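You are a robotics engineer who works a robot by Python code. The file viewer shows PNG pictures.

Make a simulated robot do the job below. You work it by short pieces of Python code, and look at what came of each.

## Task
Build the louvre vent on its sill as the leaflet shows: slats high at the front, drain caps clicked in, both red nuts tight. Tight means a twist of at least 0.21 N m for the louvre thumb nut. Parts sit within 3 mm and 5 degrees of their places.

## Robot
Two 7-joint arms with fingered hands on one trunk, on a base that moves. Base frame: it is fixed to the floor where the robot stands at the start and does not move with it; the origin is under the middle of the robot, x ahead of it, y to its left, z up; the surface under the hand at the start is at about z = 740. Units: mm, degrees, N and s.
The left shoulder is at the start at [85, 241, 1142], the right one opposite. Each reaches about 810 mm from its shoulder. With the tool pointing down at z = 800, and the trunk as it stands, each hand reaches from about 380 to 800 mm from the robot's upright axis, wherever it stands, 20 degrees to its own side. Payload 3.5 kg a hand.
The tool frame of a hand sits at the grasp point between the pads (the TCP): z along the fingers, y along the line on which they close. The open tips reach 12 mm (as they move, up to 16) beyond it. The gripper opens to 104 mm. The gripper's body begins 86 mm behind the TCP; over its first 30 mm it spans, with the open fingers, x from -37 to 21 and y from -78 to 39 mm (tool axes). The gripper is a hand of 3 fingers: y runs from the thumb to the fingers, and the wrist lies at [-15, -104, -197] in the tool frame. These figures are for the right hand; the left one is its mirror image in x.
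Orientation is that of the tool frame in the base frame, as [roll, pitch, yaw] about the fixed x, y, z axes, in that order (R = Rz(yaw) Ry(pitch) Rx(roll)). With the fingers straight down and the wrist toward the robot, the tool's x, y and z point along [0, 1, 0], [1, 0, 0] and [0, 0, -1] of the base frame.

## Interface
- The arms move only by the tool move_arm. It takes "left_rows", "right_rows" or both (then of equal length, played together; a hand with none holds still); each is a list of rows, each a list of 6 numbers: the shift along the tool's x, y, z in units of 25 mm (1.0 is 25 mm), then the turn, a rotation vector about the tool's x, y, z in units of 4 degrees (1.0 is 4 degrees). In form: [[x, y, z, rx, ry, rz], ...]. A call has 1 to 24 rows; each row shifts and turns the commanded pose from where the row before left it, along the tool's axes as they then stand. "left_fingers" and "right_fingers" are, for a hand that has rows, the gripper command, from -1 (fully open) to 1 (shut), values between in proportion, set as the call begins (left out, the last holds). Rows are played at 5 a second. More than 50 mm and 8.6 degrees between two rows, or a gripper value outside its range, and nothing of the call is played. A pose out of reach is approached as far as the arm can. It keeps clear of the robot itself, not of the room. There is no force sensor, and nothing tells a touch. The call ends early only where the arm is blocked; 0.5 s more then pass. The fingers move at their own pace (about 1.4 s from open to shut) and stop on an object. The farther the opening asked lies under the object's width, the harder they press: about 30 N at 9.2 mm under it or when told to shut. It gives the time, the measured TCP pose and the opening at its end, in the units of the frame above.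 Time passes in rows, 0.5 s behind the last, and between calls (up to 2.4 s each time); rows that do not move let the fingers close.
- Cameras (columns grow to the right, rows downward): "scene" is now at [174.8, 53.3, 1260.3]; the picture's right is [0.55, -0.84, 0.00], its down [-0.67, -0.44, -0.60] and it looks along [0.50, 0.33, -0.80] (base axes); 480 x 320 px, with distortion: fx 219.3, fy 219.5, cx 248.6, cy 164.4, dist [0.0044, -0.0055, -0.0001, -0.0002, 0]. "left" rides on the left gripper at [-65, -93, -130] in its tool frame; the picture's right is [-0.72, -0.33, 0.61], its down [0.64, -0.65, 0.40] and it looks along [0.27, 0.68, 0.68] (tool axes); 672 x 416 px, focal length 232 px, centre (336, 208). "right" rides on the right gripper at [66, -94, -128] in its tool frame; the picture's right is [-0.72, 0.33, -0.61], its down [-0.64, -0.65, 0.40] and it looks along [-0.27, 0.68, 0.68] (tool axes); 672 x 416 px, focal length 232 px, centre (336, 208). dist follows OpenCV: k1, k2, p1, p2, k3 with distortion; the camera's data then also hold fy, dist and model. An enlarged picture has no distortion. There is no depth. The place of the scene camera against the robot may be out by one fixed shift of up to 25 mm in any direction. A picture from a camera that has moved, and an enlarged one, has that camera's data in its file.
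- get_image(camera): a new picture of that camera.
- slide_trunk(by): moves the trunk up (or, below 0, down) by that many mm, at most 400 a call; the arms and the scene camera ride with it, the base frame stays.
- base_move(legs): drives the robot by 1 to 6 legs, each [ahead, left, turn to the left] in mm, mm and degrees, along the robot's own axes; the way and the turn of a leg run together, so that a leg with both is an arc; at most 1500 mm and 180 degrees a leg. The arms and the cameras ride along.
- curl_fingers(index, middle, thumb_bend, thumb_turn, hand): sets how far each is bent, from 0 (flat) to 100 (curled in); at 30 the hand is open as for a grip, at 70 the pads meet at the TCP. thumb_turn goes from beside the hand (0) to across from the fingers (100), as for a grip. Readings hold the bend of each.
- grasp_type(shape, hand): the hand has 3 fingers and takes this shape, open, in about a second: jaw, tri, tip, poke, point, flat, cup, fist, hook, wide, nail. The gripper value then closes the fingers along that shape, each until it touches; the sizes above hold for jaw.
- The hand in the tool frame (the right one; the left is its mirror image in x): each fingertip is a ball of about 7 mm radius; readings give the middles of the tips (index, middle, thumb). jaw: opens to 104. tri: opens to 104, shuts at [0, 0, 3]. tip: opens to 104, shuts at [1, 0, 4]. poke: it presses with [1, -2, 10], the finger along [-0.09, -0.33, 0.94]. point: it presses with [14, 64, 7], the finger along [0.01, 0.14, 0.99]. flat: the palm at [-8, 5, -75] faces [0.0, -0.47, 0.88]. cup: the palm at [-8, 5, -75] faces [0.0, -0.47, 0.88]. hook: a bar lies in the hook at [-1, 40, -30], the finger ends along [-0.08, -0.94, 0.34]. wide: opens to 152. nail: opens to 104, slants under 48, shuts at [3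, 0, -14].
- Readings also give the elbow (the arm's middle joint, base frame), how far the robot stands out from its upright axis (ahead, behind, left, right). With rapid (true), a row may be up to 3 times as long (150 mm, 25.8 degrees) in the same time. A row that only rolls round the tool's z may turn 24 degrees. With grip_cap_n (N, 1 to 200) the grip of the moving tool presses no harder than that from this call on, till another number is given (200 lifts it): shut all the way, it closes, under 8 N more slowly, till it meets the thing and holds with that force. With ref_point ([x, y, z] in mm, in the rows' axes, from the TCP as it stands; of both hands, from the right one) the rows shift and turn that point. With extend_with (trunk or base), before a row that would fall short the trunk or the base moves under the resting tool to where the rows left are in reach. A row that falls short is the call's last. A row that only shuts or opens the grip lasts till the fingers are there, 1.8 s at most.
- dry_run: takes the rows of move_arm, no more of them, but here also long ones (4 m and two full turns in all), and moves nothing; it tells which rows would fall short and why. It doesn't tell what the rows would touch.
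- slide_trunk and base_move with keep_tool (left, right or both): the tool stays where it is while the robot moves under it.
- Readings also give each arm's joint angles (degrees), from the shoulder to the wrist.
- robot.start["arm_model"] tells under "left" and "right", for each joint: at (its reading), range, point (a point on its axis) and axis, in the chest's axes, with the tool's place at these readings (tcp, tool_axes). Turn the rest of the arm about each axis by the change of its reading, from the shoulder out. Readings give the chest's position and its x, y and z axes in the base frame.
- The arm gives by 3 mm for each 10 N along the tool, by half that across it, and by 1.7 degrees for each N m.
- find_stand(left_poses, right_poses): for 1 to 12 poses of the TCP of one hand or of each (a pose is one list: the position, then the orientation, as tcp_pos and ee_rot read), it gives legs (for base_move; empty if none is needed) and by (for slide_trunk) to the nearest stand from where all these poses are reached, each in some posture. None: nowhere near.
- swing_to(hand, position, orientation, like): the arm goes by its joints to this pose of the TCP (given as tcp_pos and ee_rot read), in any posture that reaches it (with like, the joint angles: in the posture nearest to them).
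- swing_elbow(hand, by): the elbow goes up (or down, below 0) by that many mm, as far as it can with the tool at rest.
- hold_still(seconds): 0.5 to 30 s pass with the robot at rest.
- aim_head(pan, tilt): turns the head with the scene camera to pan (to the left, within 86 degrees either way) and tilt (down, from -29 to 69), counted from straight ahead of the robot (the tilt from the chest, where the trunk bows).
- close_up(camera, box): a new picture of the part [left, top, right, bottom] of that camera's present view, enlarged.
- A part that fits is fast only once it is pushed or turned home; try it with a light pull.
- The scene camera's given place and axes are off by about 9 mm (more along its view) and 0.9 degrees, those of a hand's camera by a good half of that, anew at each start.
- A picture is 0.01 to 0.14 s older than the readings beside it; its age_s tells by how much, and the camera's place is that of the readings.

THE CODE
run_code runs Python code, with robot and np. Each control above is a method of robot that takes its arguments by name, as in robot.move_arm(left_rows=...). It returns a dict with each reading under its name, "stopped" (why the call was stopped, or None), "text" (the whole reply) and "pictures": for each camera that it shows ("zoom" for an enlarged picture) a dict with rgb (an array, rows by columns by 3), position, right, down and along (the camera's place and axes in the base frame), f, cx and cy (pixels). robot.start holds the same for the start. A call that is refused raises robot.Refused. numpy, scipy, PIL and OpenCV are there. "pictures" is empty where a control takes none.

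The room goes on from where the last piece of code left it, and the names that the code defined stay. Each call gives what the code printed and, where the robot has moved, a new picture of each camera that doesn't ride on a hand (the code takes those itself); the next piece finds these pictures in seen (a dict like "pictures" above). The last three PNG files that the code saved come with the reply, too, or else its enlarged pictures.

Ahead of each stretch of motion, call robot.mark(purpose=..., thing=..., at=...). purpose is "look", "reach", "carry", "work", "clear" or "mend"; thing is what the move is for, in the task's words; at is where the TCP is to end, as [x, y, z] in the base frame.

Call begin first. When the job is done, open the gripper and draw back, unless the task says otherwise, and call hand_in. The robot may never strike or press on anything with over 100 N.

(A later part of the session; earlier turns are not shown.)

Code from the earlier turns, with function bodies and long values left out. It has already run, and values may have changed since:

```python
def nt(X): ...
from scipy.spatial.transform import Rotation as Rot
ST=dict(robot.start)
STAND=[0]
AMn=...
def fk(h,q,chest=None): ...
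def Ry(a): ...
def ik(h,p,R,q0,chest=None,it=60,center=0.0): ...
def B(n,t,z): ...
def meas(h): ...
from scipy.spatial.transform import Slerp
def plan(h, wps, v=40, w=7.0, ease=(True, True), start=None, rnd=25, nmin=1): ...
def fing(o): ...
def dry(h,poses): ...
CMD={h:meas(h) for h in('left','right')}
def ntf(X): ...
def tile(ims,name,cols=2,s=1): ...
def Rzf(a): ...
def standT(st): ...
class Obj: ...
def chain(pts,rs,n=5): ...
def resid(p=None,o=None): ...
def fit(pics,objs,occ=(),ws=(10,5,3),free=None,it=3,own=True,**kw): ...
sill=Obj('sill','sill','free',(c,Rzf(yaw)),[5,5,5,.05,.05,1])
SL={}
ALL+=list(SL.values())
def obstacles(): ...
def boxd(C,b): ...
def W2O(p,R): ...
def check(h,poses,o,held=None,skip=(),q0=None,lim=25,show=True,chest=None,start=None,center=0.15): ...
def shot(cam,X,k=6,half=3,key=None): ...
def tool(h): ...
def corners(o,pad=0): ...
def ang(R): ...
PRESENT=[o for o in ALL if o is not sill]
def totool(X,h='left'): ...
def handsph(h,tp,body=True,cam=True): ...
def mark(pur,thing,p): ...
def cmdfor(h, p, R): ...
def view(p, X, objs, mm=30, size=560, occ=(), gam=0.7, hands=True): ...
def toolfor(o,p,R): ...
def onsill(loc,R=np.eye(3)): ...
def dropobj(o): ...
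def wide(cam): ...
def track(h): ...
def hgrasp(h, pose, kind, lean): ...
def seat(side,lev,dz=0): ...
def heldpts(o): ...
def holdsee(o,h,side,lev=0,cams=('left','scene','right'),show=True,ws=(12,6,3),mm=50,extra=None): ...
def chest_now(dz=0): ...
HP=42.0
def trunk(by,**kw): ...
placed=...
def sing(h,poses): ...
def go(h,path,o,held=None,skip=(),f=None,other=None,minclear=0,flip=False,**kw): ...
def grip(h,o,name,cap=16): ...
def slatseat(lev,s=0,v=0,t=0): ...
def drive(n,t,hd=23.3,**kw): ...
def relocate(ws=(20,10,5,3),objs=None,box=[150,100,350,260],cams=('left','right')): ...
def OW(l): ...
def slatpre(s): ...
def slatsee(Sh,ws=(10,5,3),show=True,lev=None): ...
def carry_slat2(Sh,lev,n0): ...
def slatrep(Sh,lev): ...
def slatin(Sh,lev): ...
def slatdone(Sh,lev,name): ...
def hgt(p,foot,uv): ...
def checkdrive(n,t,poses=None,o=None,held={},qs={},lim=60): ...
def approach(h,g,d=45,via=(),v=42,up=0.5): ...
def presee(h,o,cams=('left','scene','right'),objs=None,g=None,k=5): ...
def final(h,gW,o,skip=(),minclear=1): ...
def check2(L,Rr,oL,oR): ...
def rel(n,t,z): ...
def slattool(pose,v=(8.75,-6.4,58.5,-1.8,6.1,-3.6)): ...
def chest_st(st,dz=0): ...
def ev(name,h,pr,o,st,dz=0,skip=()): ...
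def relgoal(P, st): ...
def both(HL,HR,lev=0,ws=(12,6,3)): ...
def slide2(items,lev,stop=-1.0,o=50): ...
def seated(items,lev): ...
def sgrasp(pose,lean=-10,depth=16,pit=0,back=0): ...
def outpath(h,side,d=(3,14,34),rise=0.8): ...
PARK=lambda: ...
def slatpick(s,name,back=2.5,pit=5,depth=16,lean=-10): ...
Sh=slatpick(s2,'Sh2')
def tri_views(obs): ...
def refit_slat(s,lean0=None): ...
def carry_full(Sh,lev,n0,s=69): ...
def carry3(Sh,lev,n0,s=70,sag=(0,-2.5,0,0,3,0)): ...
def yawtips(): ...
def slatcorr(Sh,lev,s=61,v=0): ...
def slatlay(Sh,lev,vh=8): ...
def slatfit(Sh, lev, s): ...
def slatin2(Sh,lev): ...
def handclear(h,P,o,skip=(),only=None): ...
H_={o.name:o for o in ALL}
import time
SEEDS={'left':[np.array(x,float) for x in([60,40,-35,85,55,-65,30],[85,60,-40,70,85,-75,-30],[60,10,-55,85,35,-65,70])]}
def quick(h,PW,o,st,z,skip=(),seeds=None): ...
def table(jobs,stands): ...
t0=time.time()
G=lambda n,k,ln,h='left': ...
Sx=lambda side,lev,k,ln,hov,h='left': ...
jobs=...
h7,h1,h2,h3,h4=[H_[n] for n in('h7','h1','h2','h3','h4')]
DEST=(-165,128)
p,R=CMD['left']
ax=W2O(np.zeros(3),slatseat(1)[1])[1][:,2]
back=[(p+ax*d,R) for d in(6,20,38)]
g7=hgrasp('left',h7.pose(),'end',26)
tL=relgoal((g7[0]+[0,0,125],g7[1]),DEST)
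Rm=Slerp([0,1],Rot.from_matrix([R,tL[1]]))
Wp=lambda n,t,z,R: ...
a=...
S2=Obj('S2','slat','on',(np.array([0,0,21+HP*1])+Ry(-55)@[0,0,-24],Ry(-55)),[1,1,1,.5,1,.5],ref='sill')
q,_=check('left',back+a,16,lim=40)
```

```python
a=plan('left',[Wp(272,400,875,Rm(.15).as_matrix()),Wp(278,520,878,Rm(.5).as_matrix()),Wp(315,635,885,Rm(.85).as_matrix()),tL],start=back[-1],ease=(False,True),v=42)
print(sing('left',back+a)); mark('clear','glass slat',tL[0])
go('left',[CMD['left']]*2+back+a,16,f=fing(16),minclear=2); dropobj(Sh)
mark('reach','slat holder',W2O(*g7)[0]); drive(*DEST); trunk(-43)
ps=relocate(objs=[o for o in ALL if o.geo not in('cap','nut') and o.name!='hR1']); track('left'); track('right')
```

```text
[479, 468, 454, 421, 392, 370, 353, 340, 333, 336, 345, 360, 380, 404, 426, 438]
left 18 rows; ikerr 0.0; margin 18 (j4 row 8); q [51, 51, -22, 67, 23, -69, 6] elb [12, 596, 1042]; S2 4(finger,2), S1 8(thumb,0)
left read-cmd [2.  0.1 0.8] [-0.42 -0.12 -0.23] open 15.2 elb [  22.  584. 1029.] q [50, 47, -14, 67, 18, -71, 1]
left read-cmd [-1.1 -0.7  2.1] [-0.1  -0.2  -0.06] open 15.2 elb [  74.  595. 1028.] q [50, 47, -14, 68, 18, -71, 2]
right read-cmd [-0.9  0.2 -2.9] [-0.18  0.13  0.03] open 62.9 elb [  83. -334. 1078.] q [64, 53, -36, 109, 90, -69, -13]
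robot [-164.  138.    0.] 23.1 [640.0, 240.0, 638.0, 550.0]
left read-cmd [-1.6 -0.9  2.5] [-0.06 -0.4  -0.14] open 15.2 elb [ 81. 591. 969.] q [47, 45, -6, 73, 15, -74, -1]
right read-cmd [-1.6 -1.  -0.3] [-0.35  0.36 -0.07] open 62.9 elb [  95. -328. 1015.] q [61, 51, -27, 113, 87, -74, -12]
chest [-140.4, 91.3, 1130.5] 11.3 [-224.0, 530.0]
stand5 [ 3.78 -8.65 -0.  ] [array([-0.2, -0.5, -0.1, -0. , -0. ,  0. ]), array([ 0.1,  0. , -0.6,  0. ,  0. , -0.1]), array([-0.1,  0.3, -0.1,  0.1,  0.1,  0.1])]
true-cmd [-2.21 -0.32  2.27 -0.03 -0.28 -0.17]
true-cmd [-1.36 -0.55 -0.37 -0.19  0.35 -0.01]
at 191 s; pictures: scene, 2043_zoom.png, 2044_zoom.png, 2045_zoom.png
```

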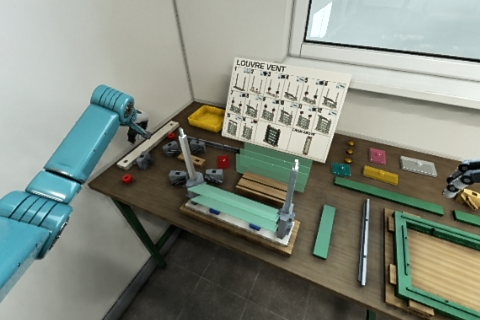

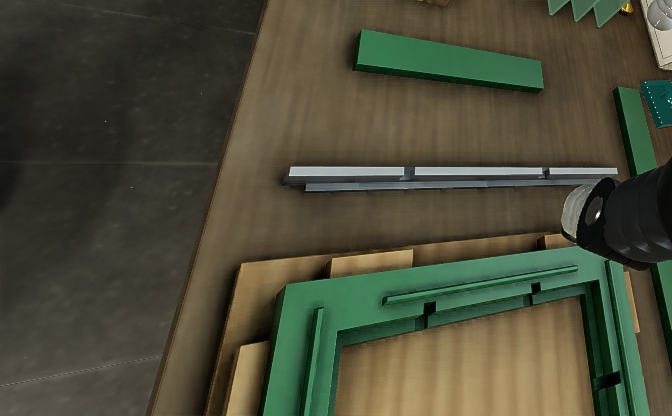

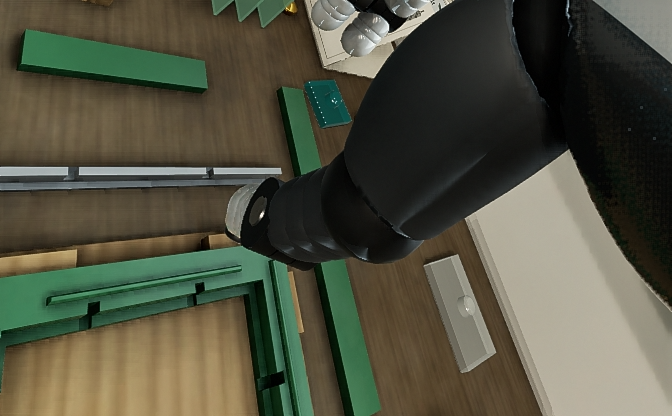

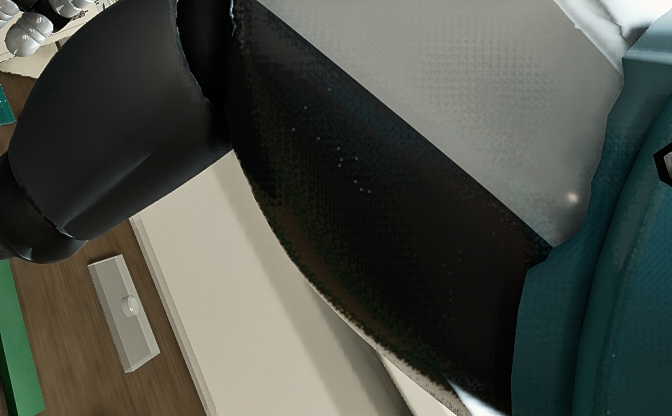

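```python
for h in CMD: CMD[h]=(CMD[h][0]+[-1.6,-.4,0],CMD[h][1])
def refit(os_,cams=('left','scene'),k=5):
    ps=[shot(c,np.vstack([corners(x) for x in os_]),6 if c=='scene' else k,8) for c in cams]; old=[o.pose()[0] for o in os_]
    fit(ps,os_,ALL,ws=(8,4,3),free=[p['d'] for p in ps]+[o.pn for o in os_],seg=20)
    for o,p0 in zip(os_,old): print(o.name,ntf(o.pose()[0]),ang(o.pose()[1]),'moved',(o.pose()[0]-p0).round(1),[r for p in ps for r in resid(p=p,o=o.name)])
    tile([view(p,os_[0].pose()[0]+[0,0,30],os_,70,480,occ=ALL) for p in ps],'b.png',3)
refit([h7,h1])
def vtest(h,o,kind,ln,side,lev):
    g=W2O(*hgrasp(h,o.pose(),kind,ln)); hov=W2O(*hgrasp(h,seat(side,0,262),kind,ln)); st=W2O(*hgrasp(h,seat(side,lev),kind,ln))
    P=plan(h,[g,(g[0]+[0,0,150],g[1]),(hov[0]+[0,0,15],hov[1]),st],v=45,ease=(False,False),rnd=5); print(o.name,ln,side,len(P),dry(h,P)[:260].split('\n')[0],min(sing(h,P)))
for o in(h7,h1):
    for side in(1,-1): vtest('left',o,'end',26,side,2)
```

```text
h7 [421.6 740.6 739.7] [   0.      0.   -163.42] moved [-0.1 -0.   0. ] ['left_97/h7 n124 med0.24 in90%', 'scene_97/h7 n38 med0.19 in92%']
h1 [510.4 692.  739.7] [  0.     0.   158.16] moved [-0.  -0.1  0. ] ['left_97/h1 n118 med0.15 in91%', 'scene_97/h1 n41 med0.27 in85%']
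h7 26 1 17 every row is in reach 397
h7 26 -1 22 every row is in reach 411
h1 26 1 21 every row is in reach 413
h1 26 -1 25 every row is in reach 431
at 191 s; pictures: scene, b.png
```

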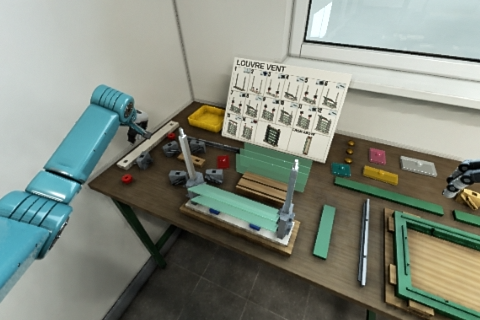

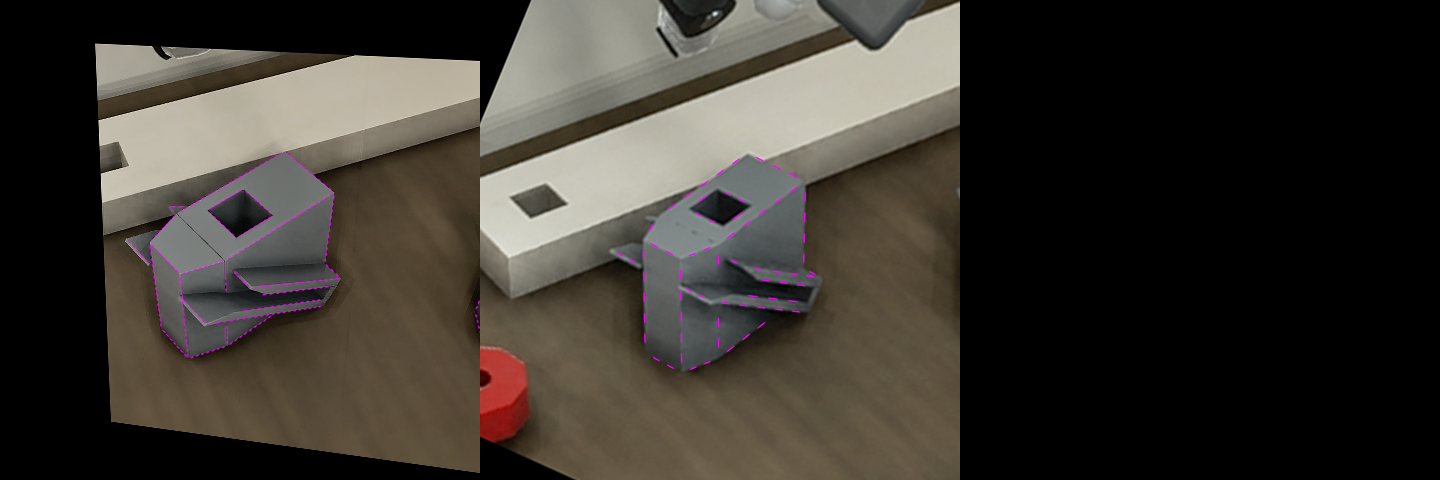

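```python
def descend(h,gW,o,n=None,minclear=1,skip=()):
    g=cmdfor(h,*gW); p,R=CMD[h]; sl=Slerp([0,1],Rot.from_matrix([R,g[1]])); D=np.linalg.norm(p-g[0]); u=(p-g[0])/D
    ds=[D*.92,D*.75,D*.55,D*.37,max(14,D*.2),7,2,0]
    path=[(g[0]+np.r_[(p-g[0])[:2]*max(0,(d-D*.37)/(D*.63)),d],sl(min(1,(D-d)/(D*.6))).as_matrix()) for d in ds]
    return go(h,path,o,f=fing(o),minclear=minclear,skip=skip)
descend('left',hgrasp('left',h7.pose(),'end',27),63)
presee('left',h7,cams=('left','scene'),objs=[h7,h1]); print(totool(h7.pose()[0]+[0,0,29]),ST['left_fingertips'])
```

```text
left 8 rows; ikerr 0.0; margin 43 (j6 row 0); q [44, 45, -16, 64, 14, -60, 8] elb [72, 587, 957]; h7 4(thumb,5), h7_rib 4(thumb,6), table 15(finger,7), h1 17(finger,7), bar 20(finger,7), h1_rib 21(finger,7)
left read-cmd [1.2 0.1 2.7] [-0.12  0.   -0.02] open 63.1 elb [ 76. 573. 945.] q [43, 40, -8, 64, 10, -62, 2]
true-cmd [ 0.45 -0.1   1.39 -0.14 -0.1  -0.06]
['left_98/h7 n135 med0.42 in76%', 'scene_98/h7 n8 med0.22 in100%']
[ 2.8 -0.9  2.8] [[-5.5, 38.5, 4.1], [10.8, 37.9, 4.0], [0.1, -40.6, 2.6]]
at 193 s; pictures: scene, b.png
```

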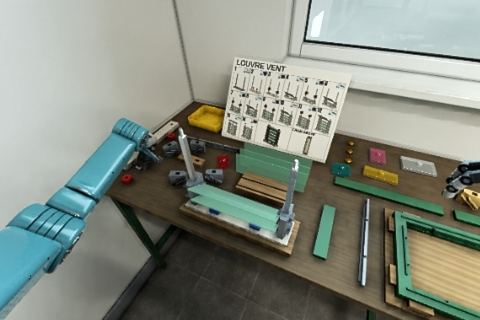

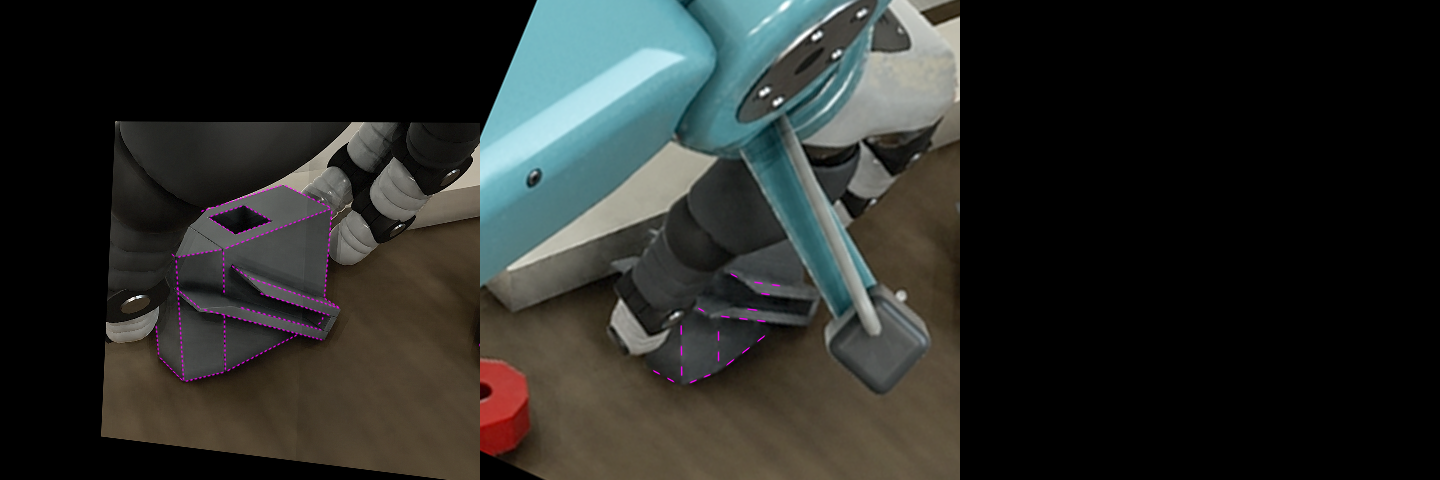

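```python
HL=grip('left',h7,'H7')
def carryh(h,Hh,side,via=(),top=272,v=44):
    p,R=CMD[h]; up=[(p+[0,0,z],R) for z in(4,16,38)]; g=W2O(*toolfor(Hh,*seat(side,0,253))); sl=Slerp([0,1],Rot.from_matrix([R,g[1]]))
    w=[(W2O(B(*x[:3]),np.eye(3))[0],sl(x[3]).as_matrix()) for x in via]
    return up+plan(h,w+[(g[0]+[0,0,top-253],g[1])],start=up[-1],ease=(False,True),v=v,rnd=30)+[(g[0]+[0,0,5],g[1]),g]
path=carryh('left',HL,-1,via=[(425,715,890,.1),(420,560,1075,.6),(385,400,1095,.9),(355,260,1090,1)])
check('left',path,46,heldpts(HL),lim=40); print(dry('left',path)[:200],sing('left',path))
```

```text
opening 45.9 [[-5.8, 29.5, 4.5], [10.3, 28.7, 4.4], [0.7, -32.7, 2.9]]
true-cmd [ 0.56  0.08  1.38  0.   -0.06 -0.02]
[-11.02  -1.56  27.91   0.57  -0.1    0.86] [421.3 739.8 740. ] [   0.57   -0.1  -162.56] ['left_99/H7 n176 med0.36 in85%']
left 22 rows; ikerr 0.0; margin 5 (j6 row 13); q [128, 13, -99, 103, 75, -103, 74] elb [200, 418, 1259]; table 1(held,0), postR 13(held,21), bar 18(held,0), h1 20(finger,0), h1_rib 25(finger,0), postL 32(cam,6), nutF 36(thumb,0)
every row is in reach
left fingertips at the last pose, as now bent (base frame): [[257.0, 349.0, 1049.0], [252.0, 363.0, 1057.0], [198.0, 330.0, 1053.0]] [450, 446, 438, 428, 421, 418, 420, 426, 436, 449, 463, 475, 490, 508, 528, 551, 576, 603, 625, 636, 633, 633]
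at 195 s; pictures: scene, a.png
```

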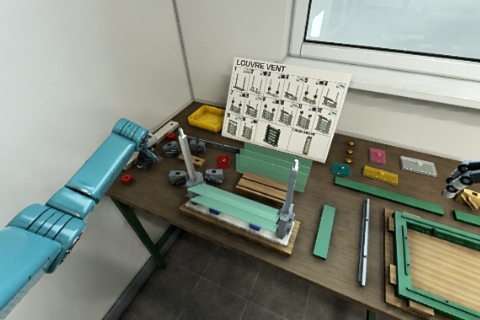

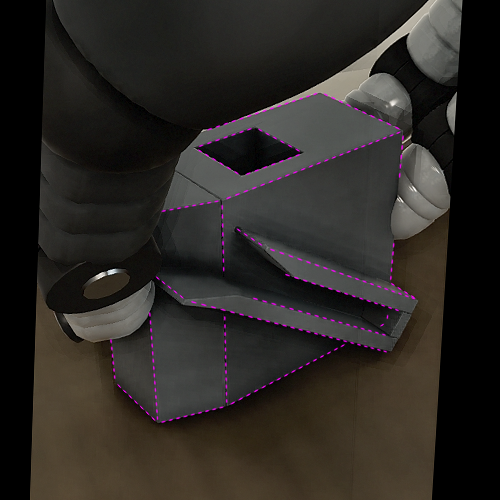

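```python
mark('carry','slat holder',W2O(*toolfor(HL,*seat(-1,2)))[0]); go('left',path,46,heldpts(HL))
ps=holdsee(HL,'left',-1)
```

```text
left 22 rows; ikerr 0.0; margin 5 (j6 row 13); q [128, 13, -99, 103, 75, -103, 74] elb [200, 418, 1259]; table 1(held,0), postR 13(held,21), bar 18(held,0), h1 20(finger,0)
left read-cmd [-0.9  0.4  3.4] [-0.07 -0.02  0.05] open 44.4 elb [ 194.  418. 1269.] q [130, 13, -100, 103, 77, -101, 74]
true-cmd [-1.6   1.1   2.92 -0.01  0.   -0.07]
in hand [-10.87  -1.92  27.6    0.96  -1.04   0.3 ] in sill (array([  -1.41, -126.38,  256.26]), array([  0.38,  -0.95, 179.38])) ['left_100/H7 n136 med0.41 in89%', 'scene_100/H7 n53 med0.76 in83%', 'right_100/H7 n183 med0.43 in85%']
at 200 s; pictures: scene, b.png
```

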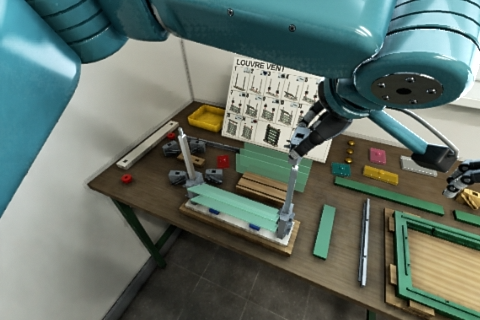

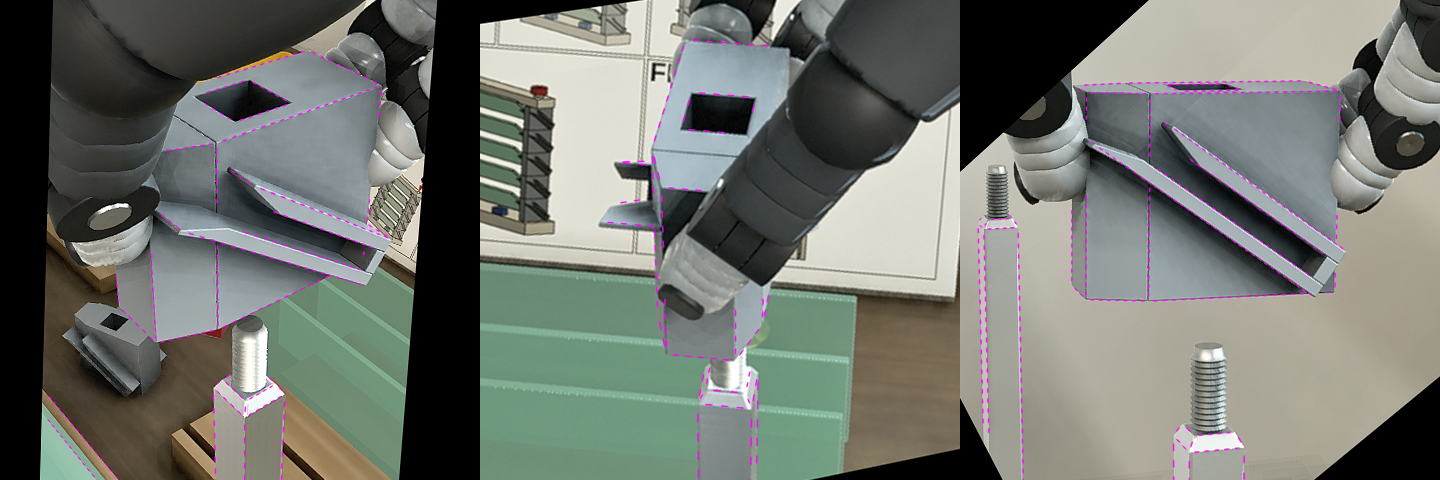

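```python
slide2([('left',HL,-1)],2); seated([('left',HL,-1)],2)
```

```text
left 16 rows; ikerr 0.0; margin 13 (j6 row 15); q [104, 11, -105, 104, 51, -102, 84] elb [230, 409, 1130]; R2 14(finger,15), S2 15(thumb,15), postR 16(body,15)
left read-cmd [-1.1 -0.   3.2] [-0.05 -0.03 -0.29] open 44.7 elb [ 206.  412. 1247.] q [126, 12, -103, 105, 72, -100, 79]
left read-cmd [-1.7  1.   4.1] [-0.14 -0.07 -0.29] open 44.7 elb [ 228.  394. 1177.] q [113, 8, -115, 105, 60, -94, 90]
left in sill (array([  -0.03, -127.87,   83.48]), array([  -0.41,    0.17, -179.94])) ['left_102/H7 n126 med0.42 in84%', 'scene_102/H7 n29 med0.56 in90%']
at 203 s; pictures: scene, b.png
```

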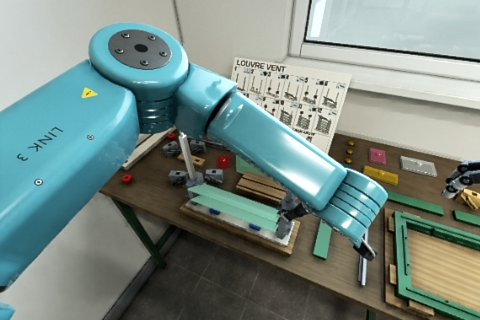

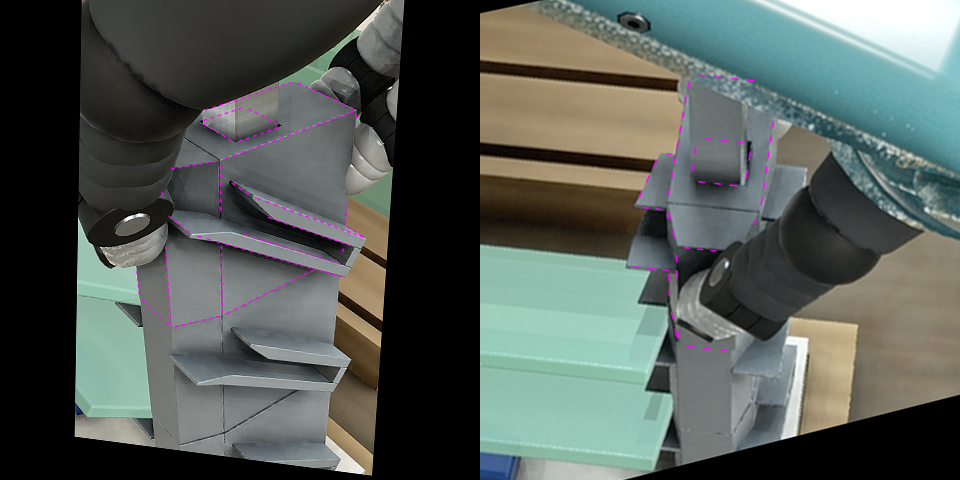

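```python
R3=placed('R3',-1,2); p,R=CMD['left']; g1=W2O(*hgrasp('left',h1.pose(),'end',26)); sl=Slerp([0,1],Rot.from_matrix([R,g1[1]])); Rm=lambda s:sl(s).as_matrix()
up=[(p+B(0,-.15*z,z),R) for z in(4,18,48)]
a=plan('left',[(p+B(0,-12,170),R),Wp(410,330,1062,Rm(.2)),Wp(470,560,1030,Rm(.7)),(g1[0]+[0,0,120],g1[1]),(g1[0]+[0,0,30],g1[1])],start=up[-1],ease=(False,True),v=46,rnd=30)
check('left',up+a,64,lim=40); print(dry('left',up+a)[:200],sing('left',up+a))
```

```text
left 22 rows; ikerr 0.0; margin 11 (j6 row 4); q [68, 48, -49, 44, 67, -40, -43] elb [119, 591, 1024]; R3 3(thumb,1), R3_rib 3(thumb,0), h1 11(finger,21), S2 15(thumb,0), postR 16(body,0), R2 19(thumb,0), h1_rib 20(finger,21), R2_rib 29(finger,0), h2 31(finger,21), h2_rib 38(finger,21)
every row is in reach
left fingertips at the last pose, as now bent (base frame): [[213.0, 842.0, 797.0], [214.0, 857.0, 804.0], [152.0, 845.0, 800.0]] [632, 633, 635, 637, 641, 638, 615, 591, 568, 543, 518, 496, 478, 464, 454, 448, 447, 450, 457, 465, 473, 478]
at 203 s; pictures: scene
```

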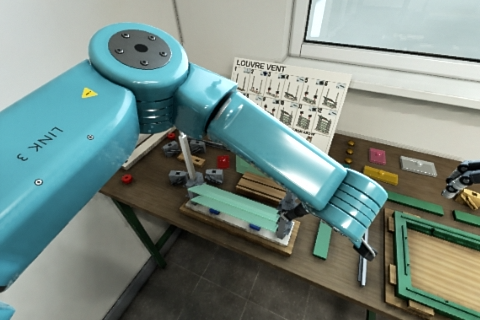

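```python
mark('reach','slat holder',g1[0]); go('left',[CMD['left']]*2+up+a,64,f=fing(63.5),minclear=2); dropobj(HL)
presee('left',h1,cams=('left','scene'),objs=[h1,h2]); print(ST['left_fingertips'])
```

```text
left 24 rows; ikerr 0.0; margin 11 (j6 row 6); q [68, 48, -49, 44, 67, -40, -43] elb [119, 591, 1024]; R3 3(thumb,3), R3_rib 3(thumb,2), h1 11(finger,23), S2 13(thumb,0), postR 16(body,0), R2 17(thumb,0), h1_rib 20(finger,23)
left read-cmd [1.3 0.3 0.5] [-0.09 -0.27 -0.3 ] open 63.8 elb [ 132.  602. 1078.] q [89, 52, -102, 44, 102, -25, -41]
true-cmd [-0.25  1.09  0.87  0.15 -0.06 -0.43]
['left_103/h1 n138 med0.51 in74%', 'scene_103/h1 n41 med0.29 in90%']
[[-5.8, 38.8, 4.1], [10.8, 39.2, 4.1], [-0.1, -41.1, 2.9]]
at 209 s; pictures: scene, b.png
```

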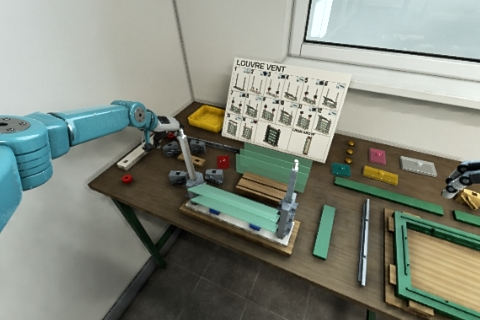

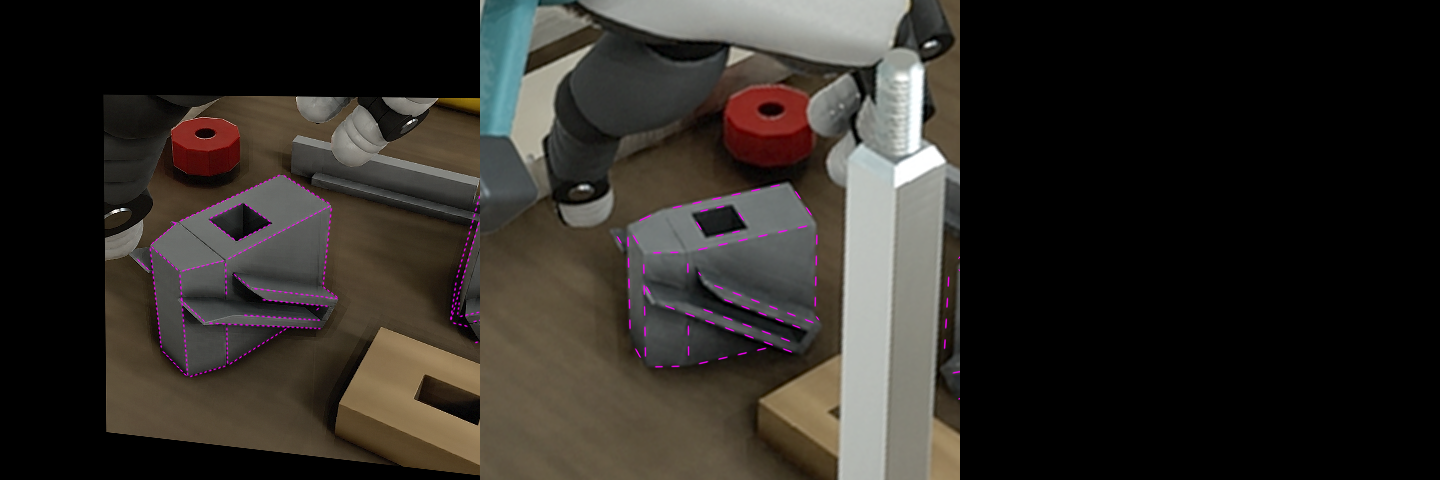

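```python
final('left',hgrasp('left',h1.pose(),'end',26),63.5)
HL=grip('left',h1,'H1')
path=carryh('left',HL,1,via=[(495,675,900,.15),(410,570,1075,.7)],top=275)
check('left',path,46,heldpts(HL),lim=40); print(dry('left',path)[:200],sing('left',path))
```

```text
left 4 rows; ikerr 0.1; margin 35 (j4 row 3); q [70, 47, -60, 37, 77, -34, -46] elb [128, 583, 1024]; h1 5(thumb,3), h1_rib 5(thumb,3), h2 14(finger,3), table 17(finger,3), h2_rib 19(finger,3)
left read-cmd [ 1.3 -0.6  2.4] [ 0.16 -0.24 -0.28] open 63.8 elb [ 137.  589. 1057.] q [84, 49, -98, 39, 105, -23, -46]
opening 46.2 [[-6.2, 30.6, 4.7], [12.0, 30.4, 4.2], [-0.4, -32.1, 3.5]]
true-cmd [ 0.5   0.66  1.21  0.21 -0.07 -0.11]
[-10.59  -0.45  30.2    0.33   0.3    1.22] [510.8 692.3 739.5] [  0.33   0.3  159.39] ['left_105/H1 n166 med0.38 in86%']
left 16 rows; ikerr 0.1; margin 9 (j6 row 13); q [109, 60, -77, 121, 59, -102, 41] elb [100, 629, 1158]; table 0(held,0), postL 13(held,15), h2 17(finger,0), cblock 18(held,0), h2_rib 23(finger,0)
every row is in reach
left fingertips at the last pose, as now bent (base frame): [[158.0, 584.0, 1050.0], [152.0, 599.0, 1058.0], [99.0, 565.0, 1054.0]] [486, 482, 475, 460, 448, 435, 425, 419, 418, 421, 425, 431, 438, 443, 439, 437]
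at 212 s; pictures: scene, a.png
```

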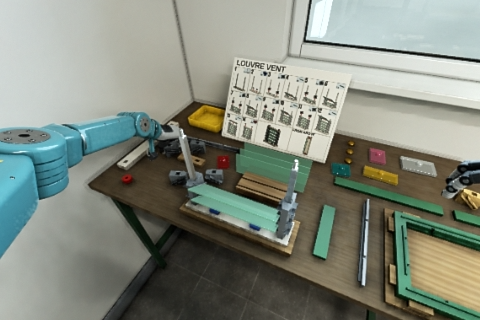

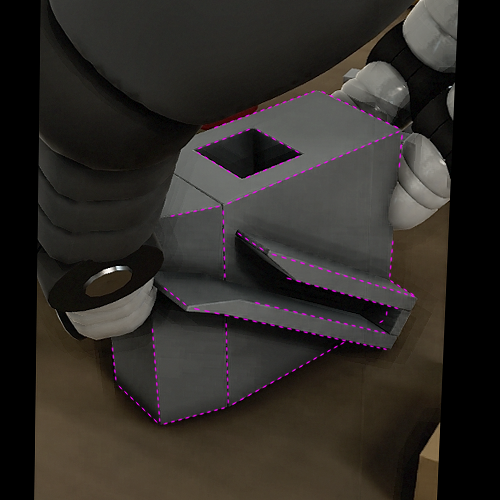

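```python
mark('carry','slat holder',W2O(*toolfor(HL,*seat(1,2)))[0]); go('left',path,46,heldpts(HL),skip=('table',))
ps=holdsee(HL,'left',1)
```

```text
left 16 rows; ikerr 0.1; margin 9 (j6 row 13); q [109, 60, -77, 121, 59, -102, 41] elb [100, 629, 1158]; postL 13(held,15), h2 17(finger,0), cblock 18(held,0), h2_rib 23(finger,0)
left read-cmd [-1.4 -0.6  2.3] [-0.19 -0.13 -0.17] open 45.1 elb [  79.  630. 1218.] q [135, 60, -107, 121, 66, -90, 47]
true-cmd [-1.41  0.21  2.07 -0.14 -0.09 -0.25]
in hand [-10.51  -0.75  30.33   0.08   0.01   1.24] in sill (array([ -1.49, 128.79, 254.98]), array([ -0.09,  -0.27, 179.77])) ['left_106/H1 n131 med0.32 in90%', 'scene_106/H1 n19 med0.19 in89%', 'right_106/H1 n16 med0.14 in100%']
at 216 s; pictures: scene, b.png
```

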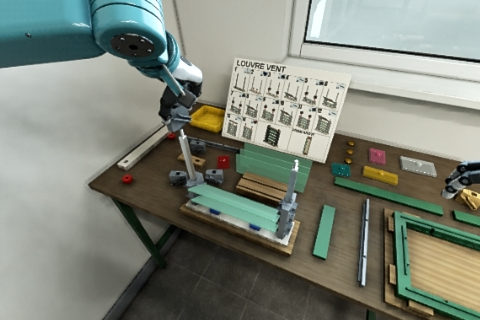

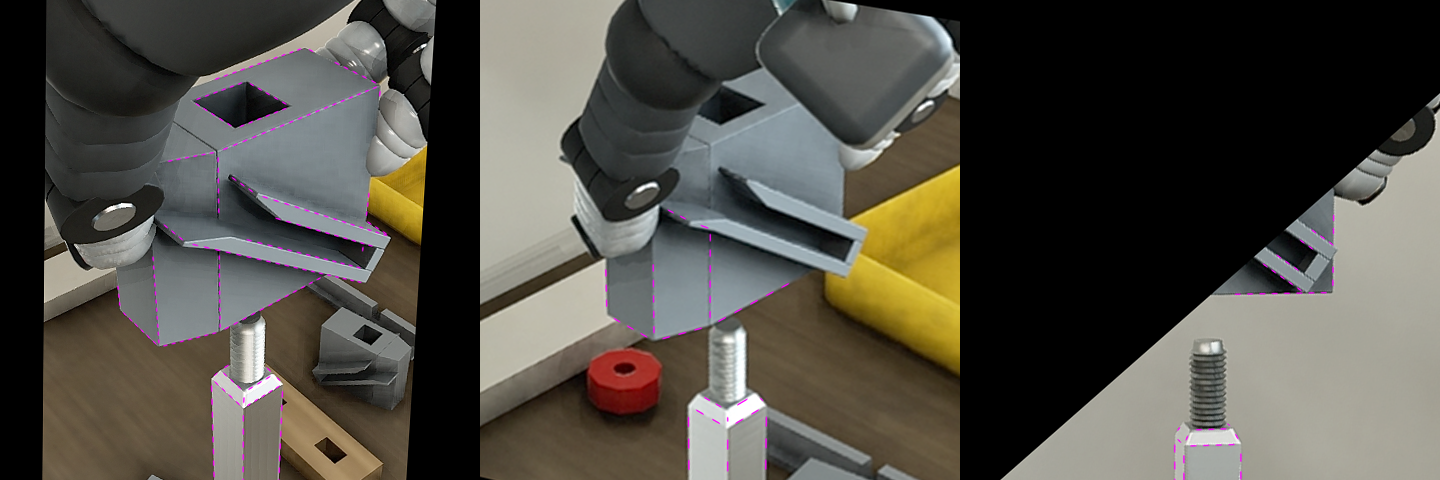

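```python
slide2([('left',HL,1)],2); seated([('left',HL,1)],2)
```

```text
left 16 rows; ikerr 0.0; margin 16 (j6 row 5); q [78, 61, -75, 123, 33, -91, 50] elb [86, 631, 1068]; postL 13(body,15), S2 14(thumb,15), L2 17(finger,15)
left read-cmd [-0.8 -0.1  1.7] [ 0.11 -0.11  0.12] open 44.9 elb [  82.  634. 1204.] q [130, 61, -109, 123, 61, -88, 51]
left read-cmd [-0.8  0.2  3.7] [ 0.14 -0.19 -0.03] open 44.5 elb [ 104.  626. 1157.] q [115, 59, -119, 124, 41, -79, 66]
left in sill (array([  0.7 , 128.28,  84.13]), array([  -0.26,    0.2 , -179.48])) ['left_108/H1 n117 med0.53 in81%', 'scene_108/H1 n6 med0.75 in83%']
at 220 s; pictures: scene, b.png
```

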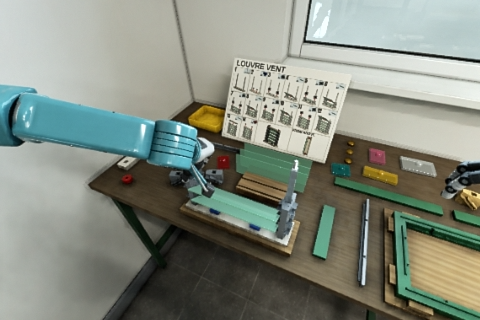

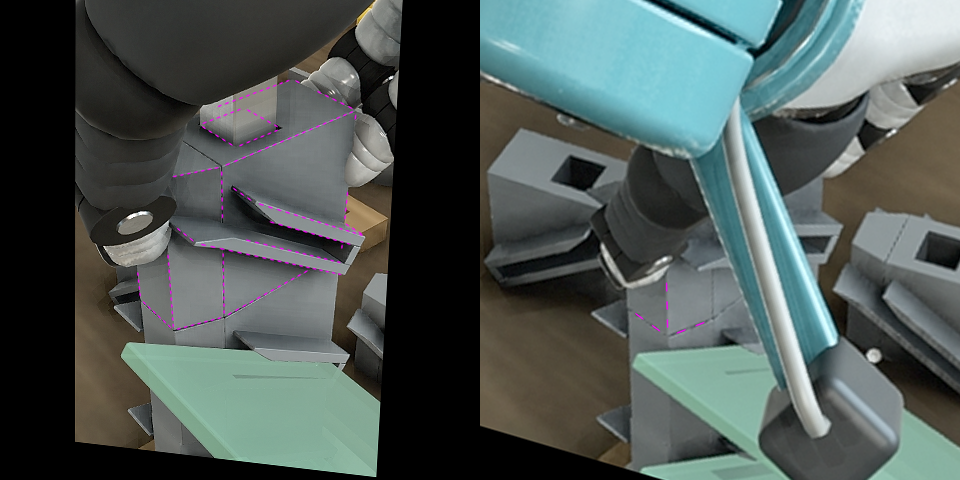

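```python
def swivel(h,PW,z,st=None,q0=None):
    ch=chest_now(z-ST['chest position'][2]) if st is None else chest_st(st,z-ST['chest position'][2]); P=W2O(*PW); t,Rs=standT(STAND[0]); O=obstacles(); out=[]
    q,e,pts=ik(h,*P,q0 if q0 is not None else SEEDS[h][0],ch,it=60)
    if e>2: return 'no'
    for sg in(1,-1):
        qq=q.copy(); prev=None
        for i in range(40):
            Pp,Rr,pts,axs=fk(h,qq,ch); J=np.r_[np.cross(axs,Pp-pts).T,200*axs.T]; nv=np.linalg.svd(J)[2][-1]
            nv=nv*(np.sign(nv@prev) if prev is not None else sg); prev=nv
            if i%4==0:
                ca,ra=chain([pts[5],pts[4],pts[3],pts[1]],[48,45,58,58],12); C=np.array(ca)@Rs.T+t; cl=min((boxd(C,O[n])-np.array(ra)).min() for n in('postL','postR','wall'))
                out.append((int(qq[2]),tuple(nt(pts[3]@Rs.T+t).astype(int).tolist()),int(cl)))
            qq,e,_=ik(h,*P,qq+nv*6,ch,it=6)
            if e>2: break
    return sorted(set(out))[::2],int(q[3])
s3=SL[2]
for z in(1130,1190,1215): print(z,swivel('left',sgrasp(s3.pose(),-10,12,5),z))
```

```text
1130 ([(-144, (213, 461, 1171), 33), (-116, (199, 503, 1115), 6), (-80, (180, 513, 1041), -8), (-45, (162, 482, 970), 8), (-14, (148, 409, 922), 39), (15, (146, 318, 924), 63), (31, (151, 276, 946), 59)], 72)
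1190 ([(-144, (199, 431, 1170), 41), (-119, (188, 461, 1136), 24), (-83, (167, 473, 1079), 10), (-47, (147, 449, 1025), 22), (-12, (134, 392, 992), 46), (20, (134, 324, 997), 62), (47, (144, 282, 1027), 61)], 54)
1215 ([(-145, (189, 414, 1163), 44), (-119, (179, 437, 1138), 32), (-84, (162, 446, 1095), 21), (-47, (145, 427, 1054), 30), (-12, (134, 384, 1030), 48), (23, (135, 332, 1035), 62), (59, (147, 295, 1067), 65)], 43)
at 220 s; pictures: none, as the robot has not moved
```

```python
L3=placed('L3',1,2); p,R=CMD['left']
out=[(p+B(0,-a,b),R) for a,b in((2,3),(10,12),(26,22),(36,26))]
mark('clear','slat holder',out[-1][0]); go('left',[CMD['left']]*2+out,64,f=fing(63.5),minclear=2); dropobj(HL)
gS=W2O(*sgrasp(s3.pose(),-10,12,5,1)); mark('reach','glass slat',gS[0])
trunk(80,keep_tool='right')
p,R=CMD['left']; sl=Slerp([0,1],Rot.from_matrix([R,gS[1]])); Rm=lambda s:sl(s).as_matrix()
b=plan('left',[Wp(400,375,985,Rm(.45)),Wp(490,325,945,Rm(.9)),(gS[0]+[0,0,75],gS[1]),(gS[0]+[0,0,24],gS[1])],v=36)
check('left',b,30,lim=40); print(dry('left',b)[:200],sing('left',b))
```

```text
left 6 rows; ikerr 0.1; margin 19 (j6 row 5); q [87, 56, -81, 124, 38, -96, 54] elb [115, 613, 1085]; L3 4(thumb,3), L3_rib 4(thumb,2), S2 11(thumb,0), postL 13(body,0), L2 20(finger,0)
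left read-cmd [-0.8  0.3  1.5] [ 0.11 -0.11  0.12] open 62.5 elb [ 125.  608. 1170.] q [116, 54, -115, 125, 46, -85, 68]
left read-cmd [-1.  -0.4  2.8] [ 0.11 -0.11  0.02] open 62.5 elb [  97.  601. 1137.] q [75, 52, -70, 119, 34, -98, 47]
right read-cmd [ 0.1  0.2 -3.1] [-0.15  0.33 -0.07] open 62.9 elb [  56. -316. 1065.] q [48, 48, -31, 106, 83, -66, -22]
chest [-165.2, 80.6, 1211.0] 7.1 [-304.0, 450.0]
left 11 rows; ikerr 0.0; margin 20 (j6 row 0); q [64, 23, -59, 56, 46, -48, 34] elb [153, 472, 1064]; slat4 5(finger,10), slat3 14(finger,10), postL 17(forearm,10), slat5 32(finger,10)
every row is in reach
left fingertips at the last pose, as now bent (base frame): [[382.0, 507.0, 837.0], [376.0, 523.0, 834.0], [307.0, 482.0, 836.0]] [474, 486, 499, 518, 539, 561, 580, 598, 611, 619, 623]
at 224 s; pictures: scene
```

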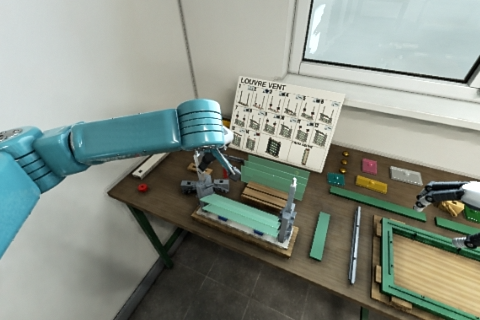

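```python
def upright(s):
    p,R=s.pose(); yaw=np.degrees(np.arctan2(R[1,1],R[0,1]))-90; Ru=Rzf(yaw); pu=p+R@[0,0,9]-Ru@[0,0,9]; return pu,Ru,(p+R@[0,0,74.6]-pu)@Ru[:,0]
pu,Ru,off=upright(s3); gS=W2O(*sgrasp((pu,Ru),-10,12,5,-(off-0.5)))
sl=Slerp([0,1],Rot.from_matrix([R,gS[1]])); Rm=lambda s:sl(s).as_matrix()
b=plan('left',[Wp(400,375,985,Rm(.45)),Wp(490,325,945,Rm(.9)),(gS[0]+[0,0,75],gS[1]),(gS[0]+[0,0,24],gS[1])],v=36)
go('left',b,11,f=fing(11.5),minclear=5); slatpre(s3); print(ST['left_fingertips'])
T=tool('left')[0]; X=np.array([T+[0,0,45],T-[0,0,25],T+B(55,0,0),T-B(30,0,0)])
Q=[shot('left',X,4,25),shot('scene',X,6,10),shot('right',X,6,15)]
tile([view(p,T+B(12,0,8),[s3,SL[3]],45,500,occ=[sill]) for p in Q],'b.png',3)
```

```text
left 11 rows; ikerr 0.0; margin 20 (j6 row 0); q [62, 24, -59, 60, 40, -45, 38] elb [144, 481, 1055]; slat3 8(finger,10), slat4 11(finger,10), postL 17(forearm,10)
left read-cmd [-0.4 -0.9  2.9] [-0.21 -0.11 -0.1 ] open 10.0 elb [ 147.  483. 1061.] q [63, 25, -62, 61, 41, -44, 40]
true-cmd [-0.79 -1.14  2.47 -0.17 -0.05 -0.17]
slat top in tool [ 4.1  0.4 17.6] ['left_111/slat3 n50 med0.95 in58%', 'left_111/slat4 n25 med1.01 in48%', 'left_111/slat5 n13 med1.08 in46%']
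[[-6.6, 12.1, 4.0], [11.2, 13.1, 3.4], [-0.3, -14.6, 2.3]]
at 227 s; pictures: scene, b.png
```

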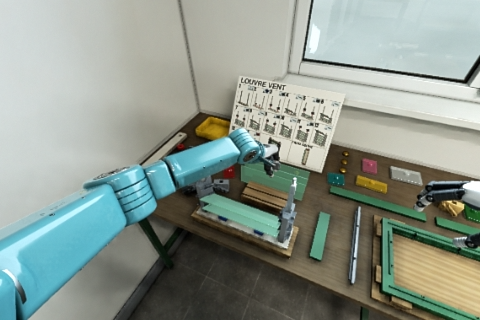

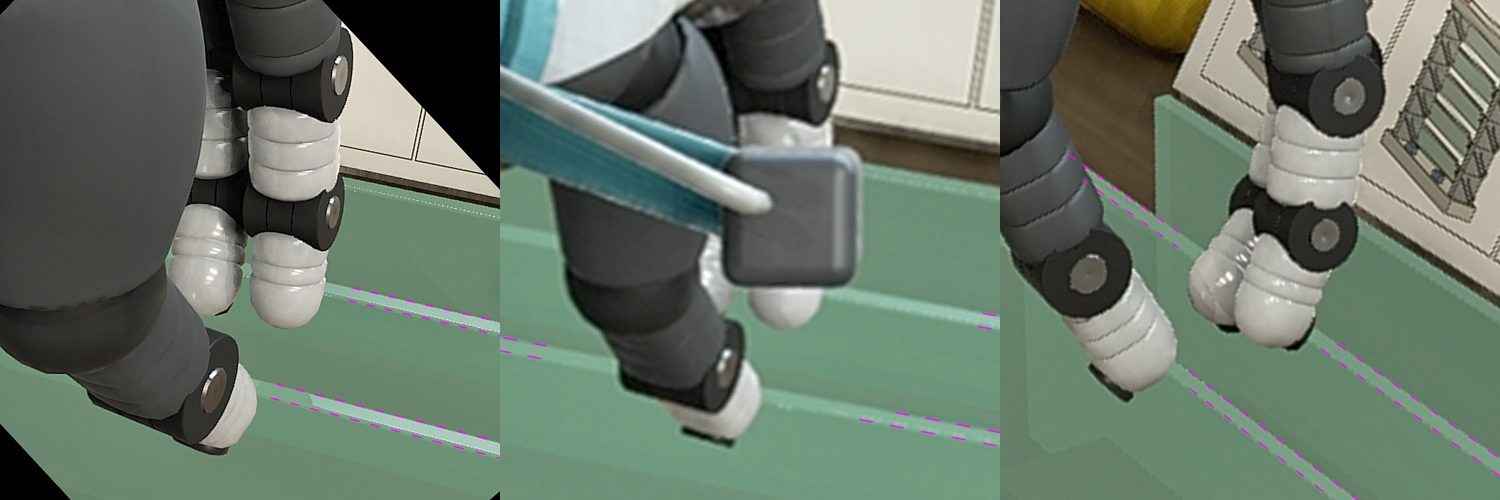

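```python
g=cmdfor('left',*sgrasp((pu,Ru),-10,12,5,-(off-1.2))); p,R=CMD['left']; e0=meas('left')[0]-p; print((g[0]-p).round(1))
path=[(g[0]+[0,0,z],g[1]) for z in(20,13,7,3,0)]
go('left',path,11,minclear=-3); print('deflection',(meas('left')[0]-CMD['left'][0]-e0).round(1),ST['left_fingertips'])
T=tool('left')[0]; X=np.array([T+[0,0,45],T-[0,0,25],T+B(55,0,0),T-B(30,0,0)])
Q=[shot('left',X,4,25),shot('scene',X,6,10),shot('right',X,6,15)]
tile([view(p,T+B(12,0,8),[s3,SL[3]],45,500,occ=[sill]) for p in Q],'b.png',3)
```

```text
[  0.1   0.9 -26.5]
left 5 rows; ikerr 0.0; margin 44 (j2 row 4); q [59, 21, -56, 55, 38, -42, 35] elb [141, 467, 1042]; slat4 -4(finger,4), slat3 2(thumb,4), postL 17(forearm,0)
every row is in reach
left fingertips at the last pose, as now bent (base frame): [[359.0, 498.0, 811.0], [354.0, 514.0, 808.0], [333.0, 494.0, 808.0]] {'slat4': (np.float64(-4.177308117530958), 'finger', 4)} sing 618
Traceback (most recent call last):
  File "code171", line 3, in <module>
    go('left',path,11,minclear=-3); print('deflection',(meas('left')[0]-CMD['left'][0]-e0).round(1),ST['left_fingertips'])
    ~~^^^^^^^^^^^^^^^^^^^^^^^^^^^^
  File "code86", line 6, in go
    if not t.startswith('every') or bad or ((q[1]>97 or sg<312) and not flip): print(t,bad,'sing',sg); raise RuntimeError('not played')
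                                                                                                       ^^^^^^^^^^^^^^^^^^^^^^^^^^^^^^^^
RuntimeError: not played
at 227 s; pictures: scene
```

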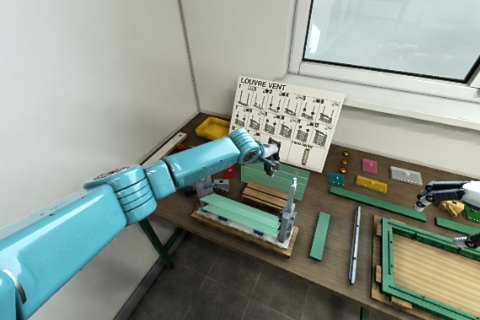

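```python
for nm,obs in(('DIP',[(-3,333,208),(-1,323,235)]),('PIP',[(-3,339,74),(-1,348,99)]),('tip',[(-3,287,292),(-1,277,310),(-2,284,296)]),('thumb IP',[(-3,217,390),(-1,87,272),(-2,226,379)])):
    X,e=tri_views(obs); print(nm,totool(X),e)
C,r=handsph('left',ST['left_fingertips']); print(np.c_[C,r][[0,2,4,7,9,14]].round(1))
for s in(s3,SL[3]):
    p_,R_=s.pose(); print(s.name,[totool(p_+R_@[x,0,74.6]) for x in(-1.9,1.9)])
```

```text
DIP [-14.8  20.6 -10.7] [0.48, 0.48]
PIP [-16.9  28.9 -34. ] [0.35, 0.35]
tip [-5.7 12.9  4.4] [0.33, 0.61, 0.78]
thumb IP [ -9.6 -24.3 -16.9] [0.97, 0.68, 1.5]
[[ -6.6  12.1   4.    7.5]
 [ -7.4  17.9  -4.3   8. ]
 [ -8.2  23.8 -12.6   8.5]
 [ -9.3  27.8 -25.    9. ]
 [-10.4  31.9 -37.4   9.5]
 [-14.   24.  -81.   11. ]]
slat3 [array([ 4. , -1.5, 17.3]), array([ 4.2,  2.3, 17.9])]
slat4 [array([ 4.5, 27.3, 20.1]), array([ 4.6, 31.1, 20.5])]
at 227 s; pictures: none, as the robot has not moved
```

```python
go('left',path,11,minclear=-5); print('deflection',(meas('left')[0]-CMD['left'][0]-e0).round(1),ST['left_fingertips'])
T=tool('left')[0]; X=np.array([T+[0,0,45],T-[0,0,25],T+B(55,0,0),T-B(30,0,0)])
Q=[shot('left',X,4,25),shot('scene',X,6,10),shot('right',X,6,15)]
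tile([view(p,T+B(12,0,8),[s3,SL[3]],45,500,occ=[sill]) for p in Q],'b.png',3)
```

```text
left 5 rows; ikerr 0.0; margin 44 (j2 row 4); q [59, 21, -56, 55, 38, -42, 35] elb [141, 467, 1042]; slat4 -4(finger,4), slat3 2(thumb,4), postL 17(forearm,0)
left read-cmd [ 1.9 -1.4 13. ] [ 0.15 -1.22 -0.36] open 10.1 elb [ 142.  478. 1052.] q [62, 24, -62, 57, 40, -40, 39]
deflection [ 2.3 -0.6 10.1] [[-6.6, 12.1, 4.0], [10.9, 12.6, 3.1], [-0.3, -14.6, 2.3]]
at 229 s; pictures: scene, b.png
```

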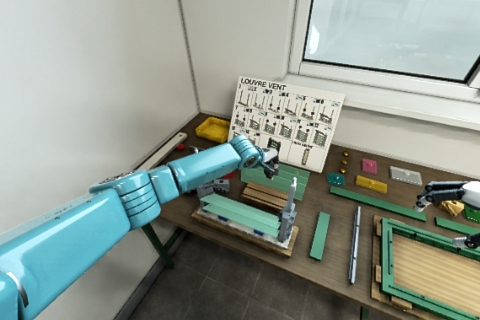

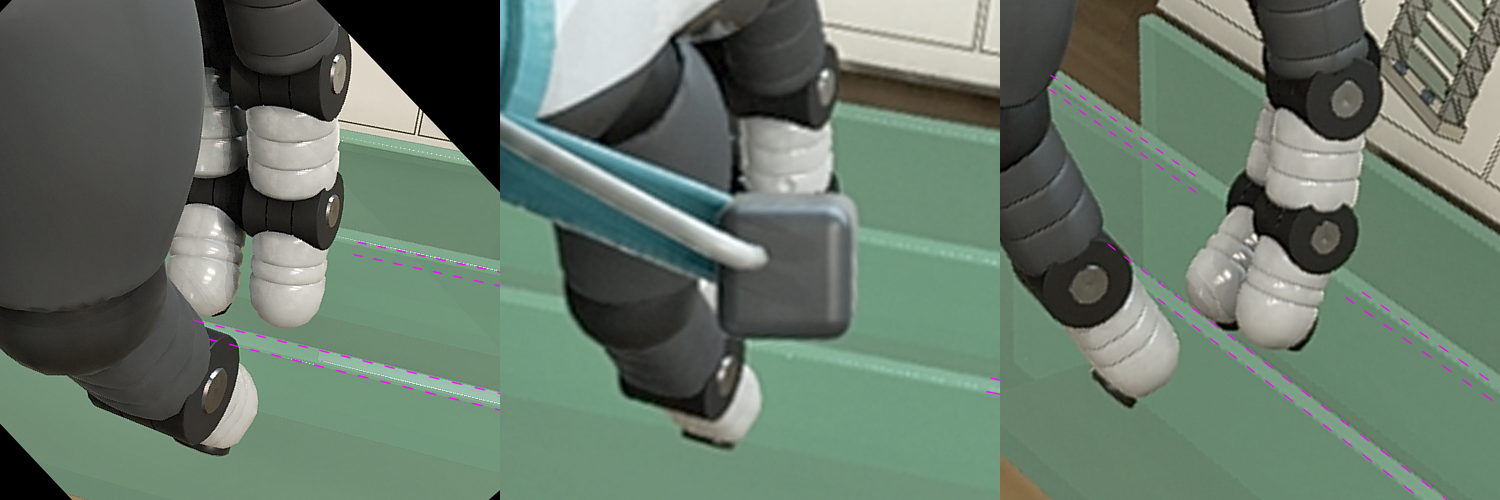

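```python
slatpre(s3)
refit_slat(SL[3],4); refit_slat(s3,4)
for s in(s3,SL[3]):
    p_,R_=s.pose(); print(s.name,[totool(p_+R_@[x,0,74.6]) for x in(-1.9,1.9)])
pw=wide('right'); T=tool('left')[0]
Q=[shot('right',np.array([T+[0,0,260],T-[0,0,60],T+B(-200,0,100),T+B(80,0,0)]),4,10),shot('scene',np.array([T+[0,0,260],T-[0,0,60],T+B(-200,200,200),T+B(0,-130,0)]),5,10)]
tile([view(p,T+B(-70,0,110),[],190,720) for p in Q],'a.png',2)
```

```text
true-cmd [ 1.83 -0.3  11.66  0.22 -1.22 -0.39]
slat top in tool [ 0.5 -1.3  0.5] ['left_112/slat3 n57 med0.37 in70%', 'left_112/slat4 n14 med0.95 in50%', 'left_112/slat5 n15 med1.33 in47%']
slat4 [547.4 307.4 746.2] [-0.25  4.52 -0.82] ['left_112/slat4 n23 med0.31 in96%', 'scene_112/slat4 n17 med0.19 in76%', 'right_112/slat4 n19 med0.14 in74%']
slat3 [512.7 308.7 746.5] [-0.14  4.21 -0.66] ['left_112/slat3 n53 med0.21 in83%', 'scene_112/slat3 n26 med0.28 in85%', 'right_112/slat3 n37 med0.25 in89%']
slat3 [array([ 0.4, -3.6, -0.4]), array([0.6, 0.1, 0.3])]
slat4 [array([ 0.6, 31.3,  3.8]), array([ 0.7, 35. ,  4.5])]
at 229 s; pictures: b.png, a.png
```

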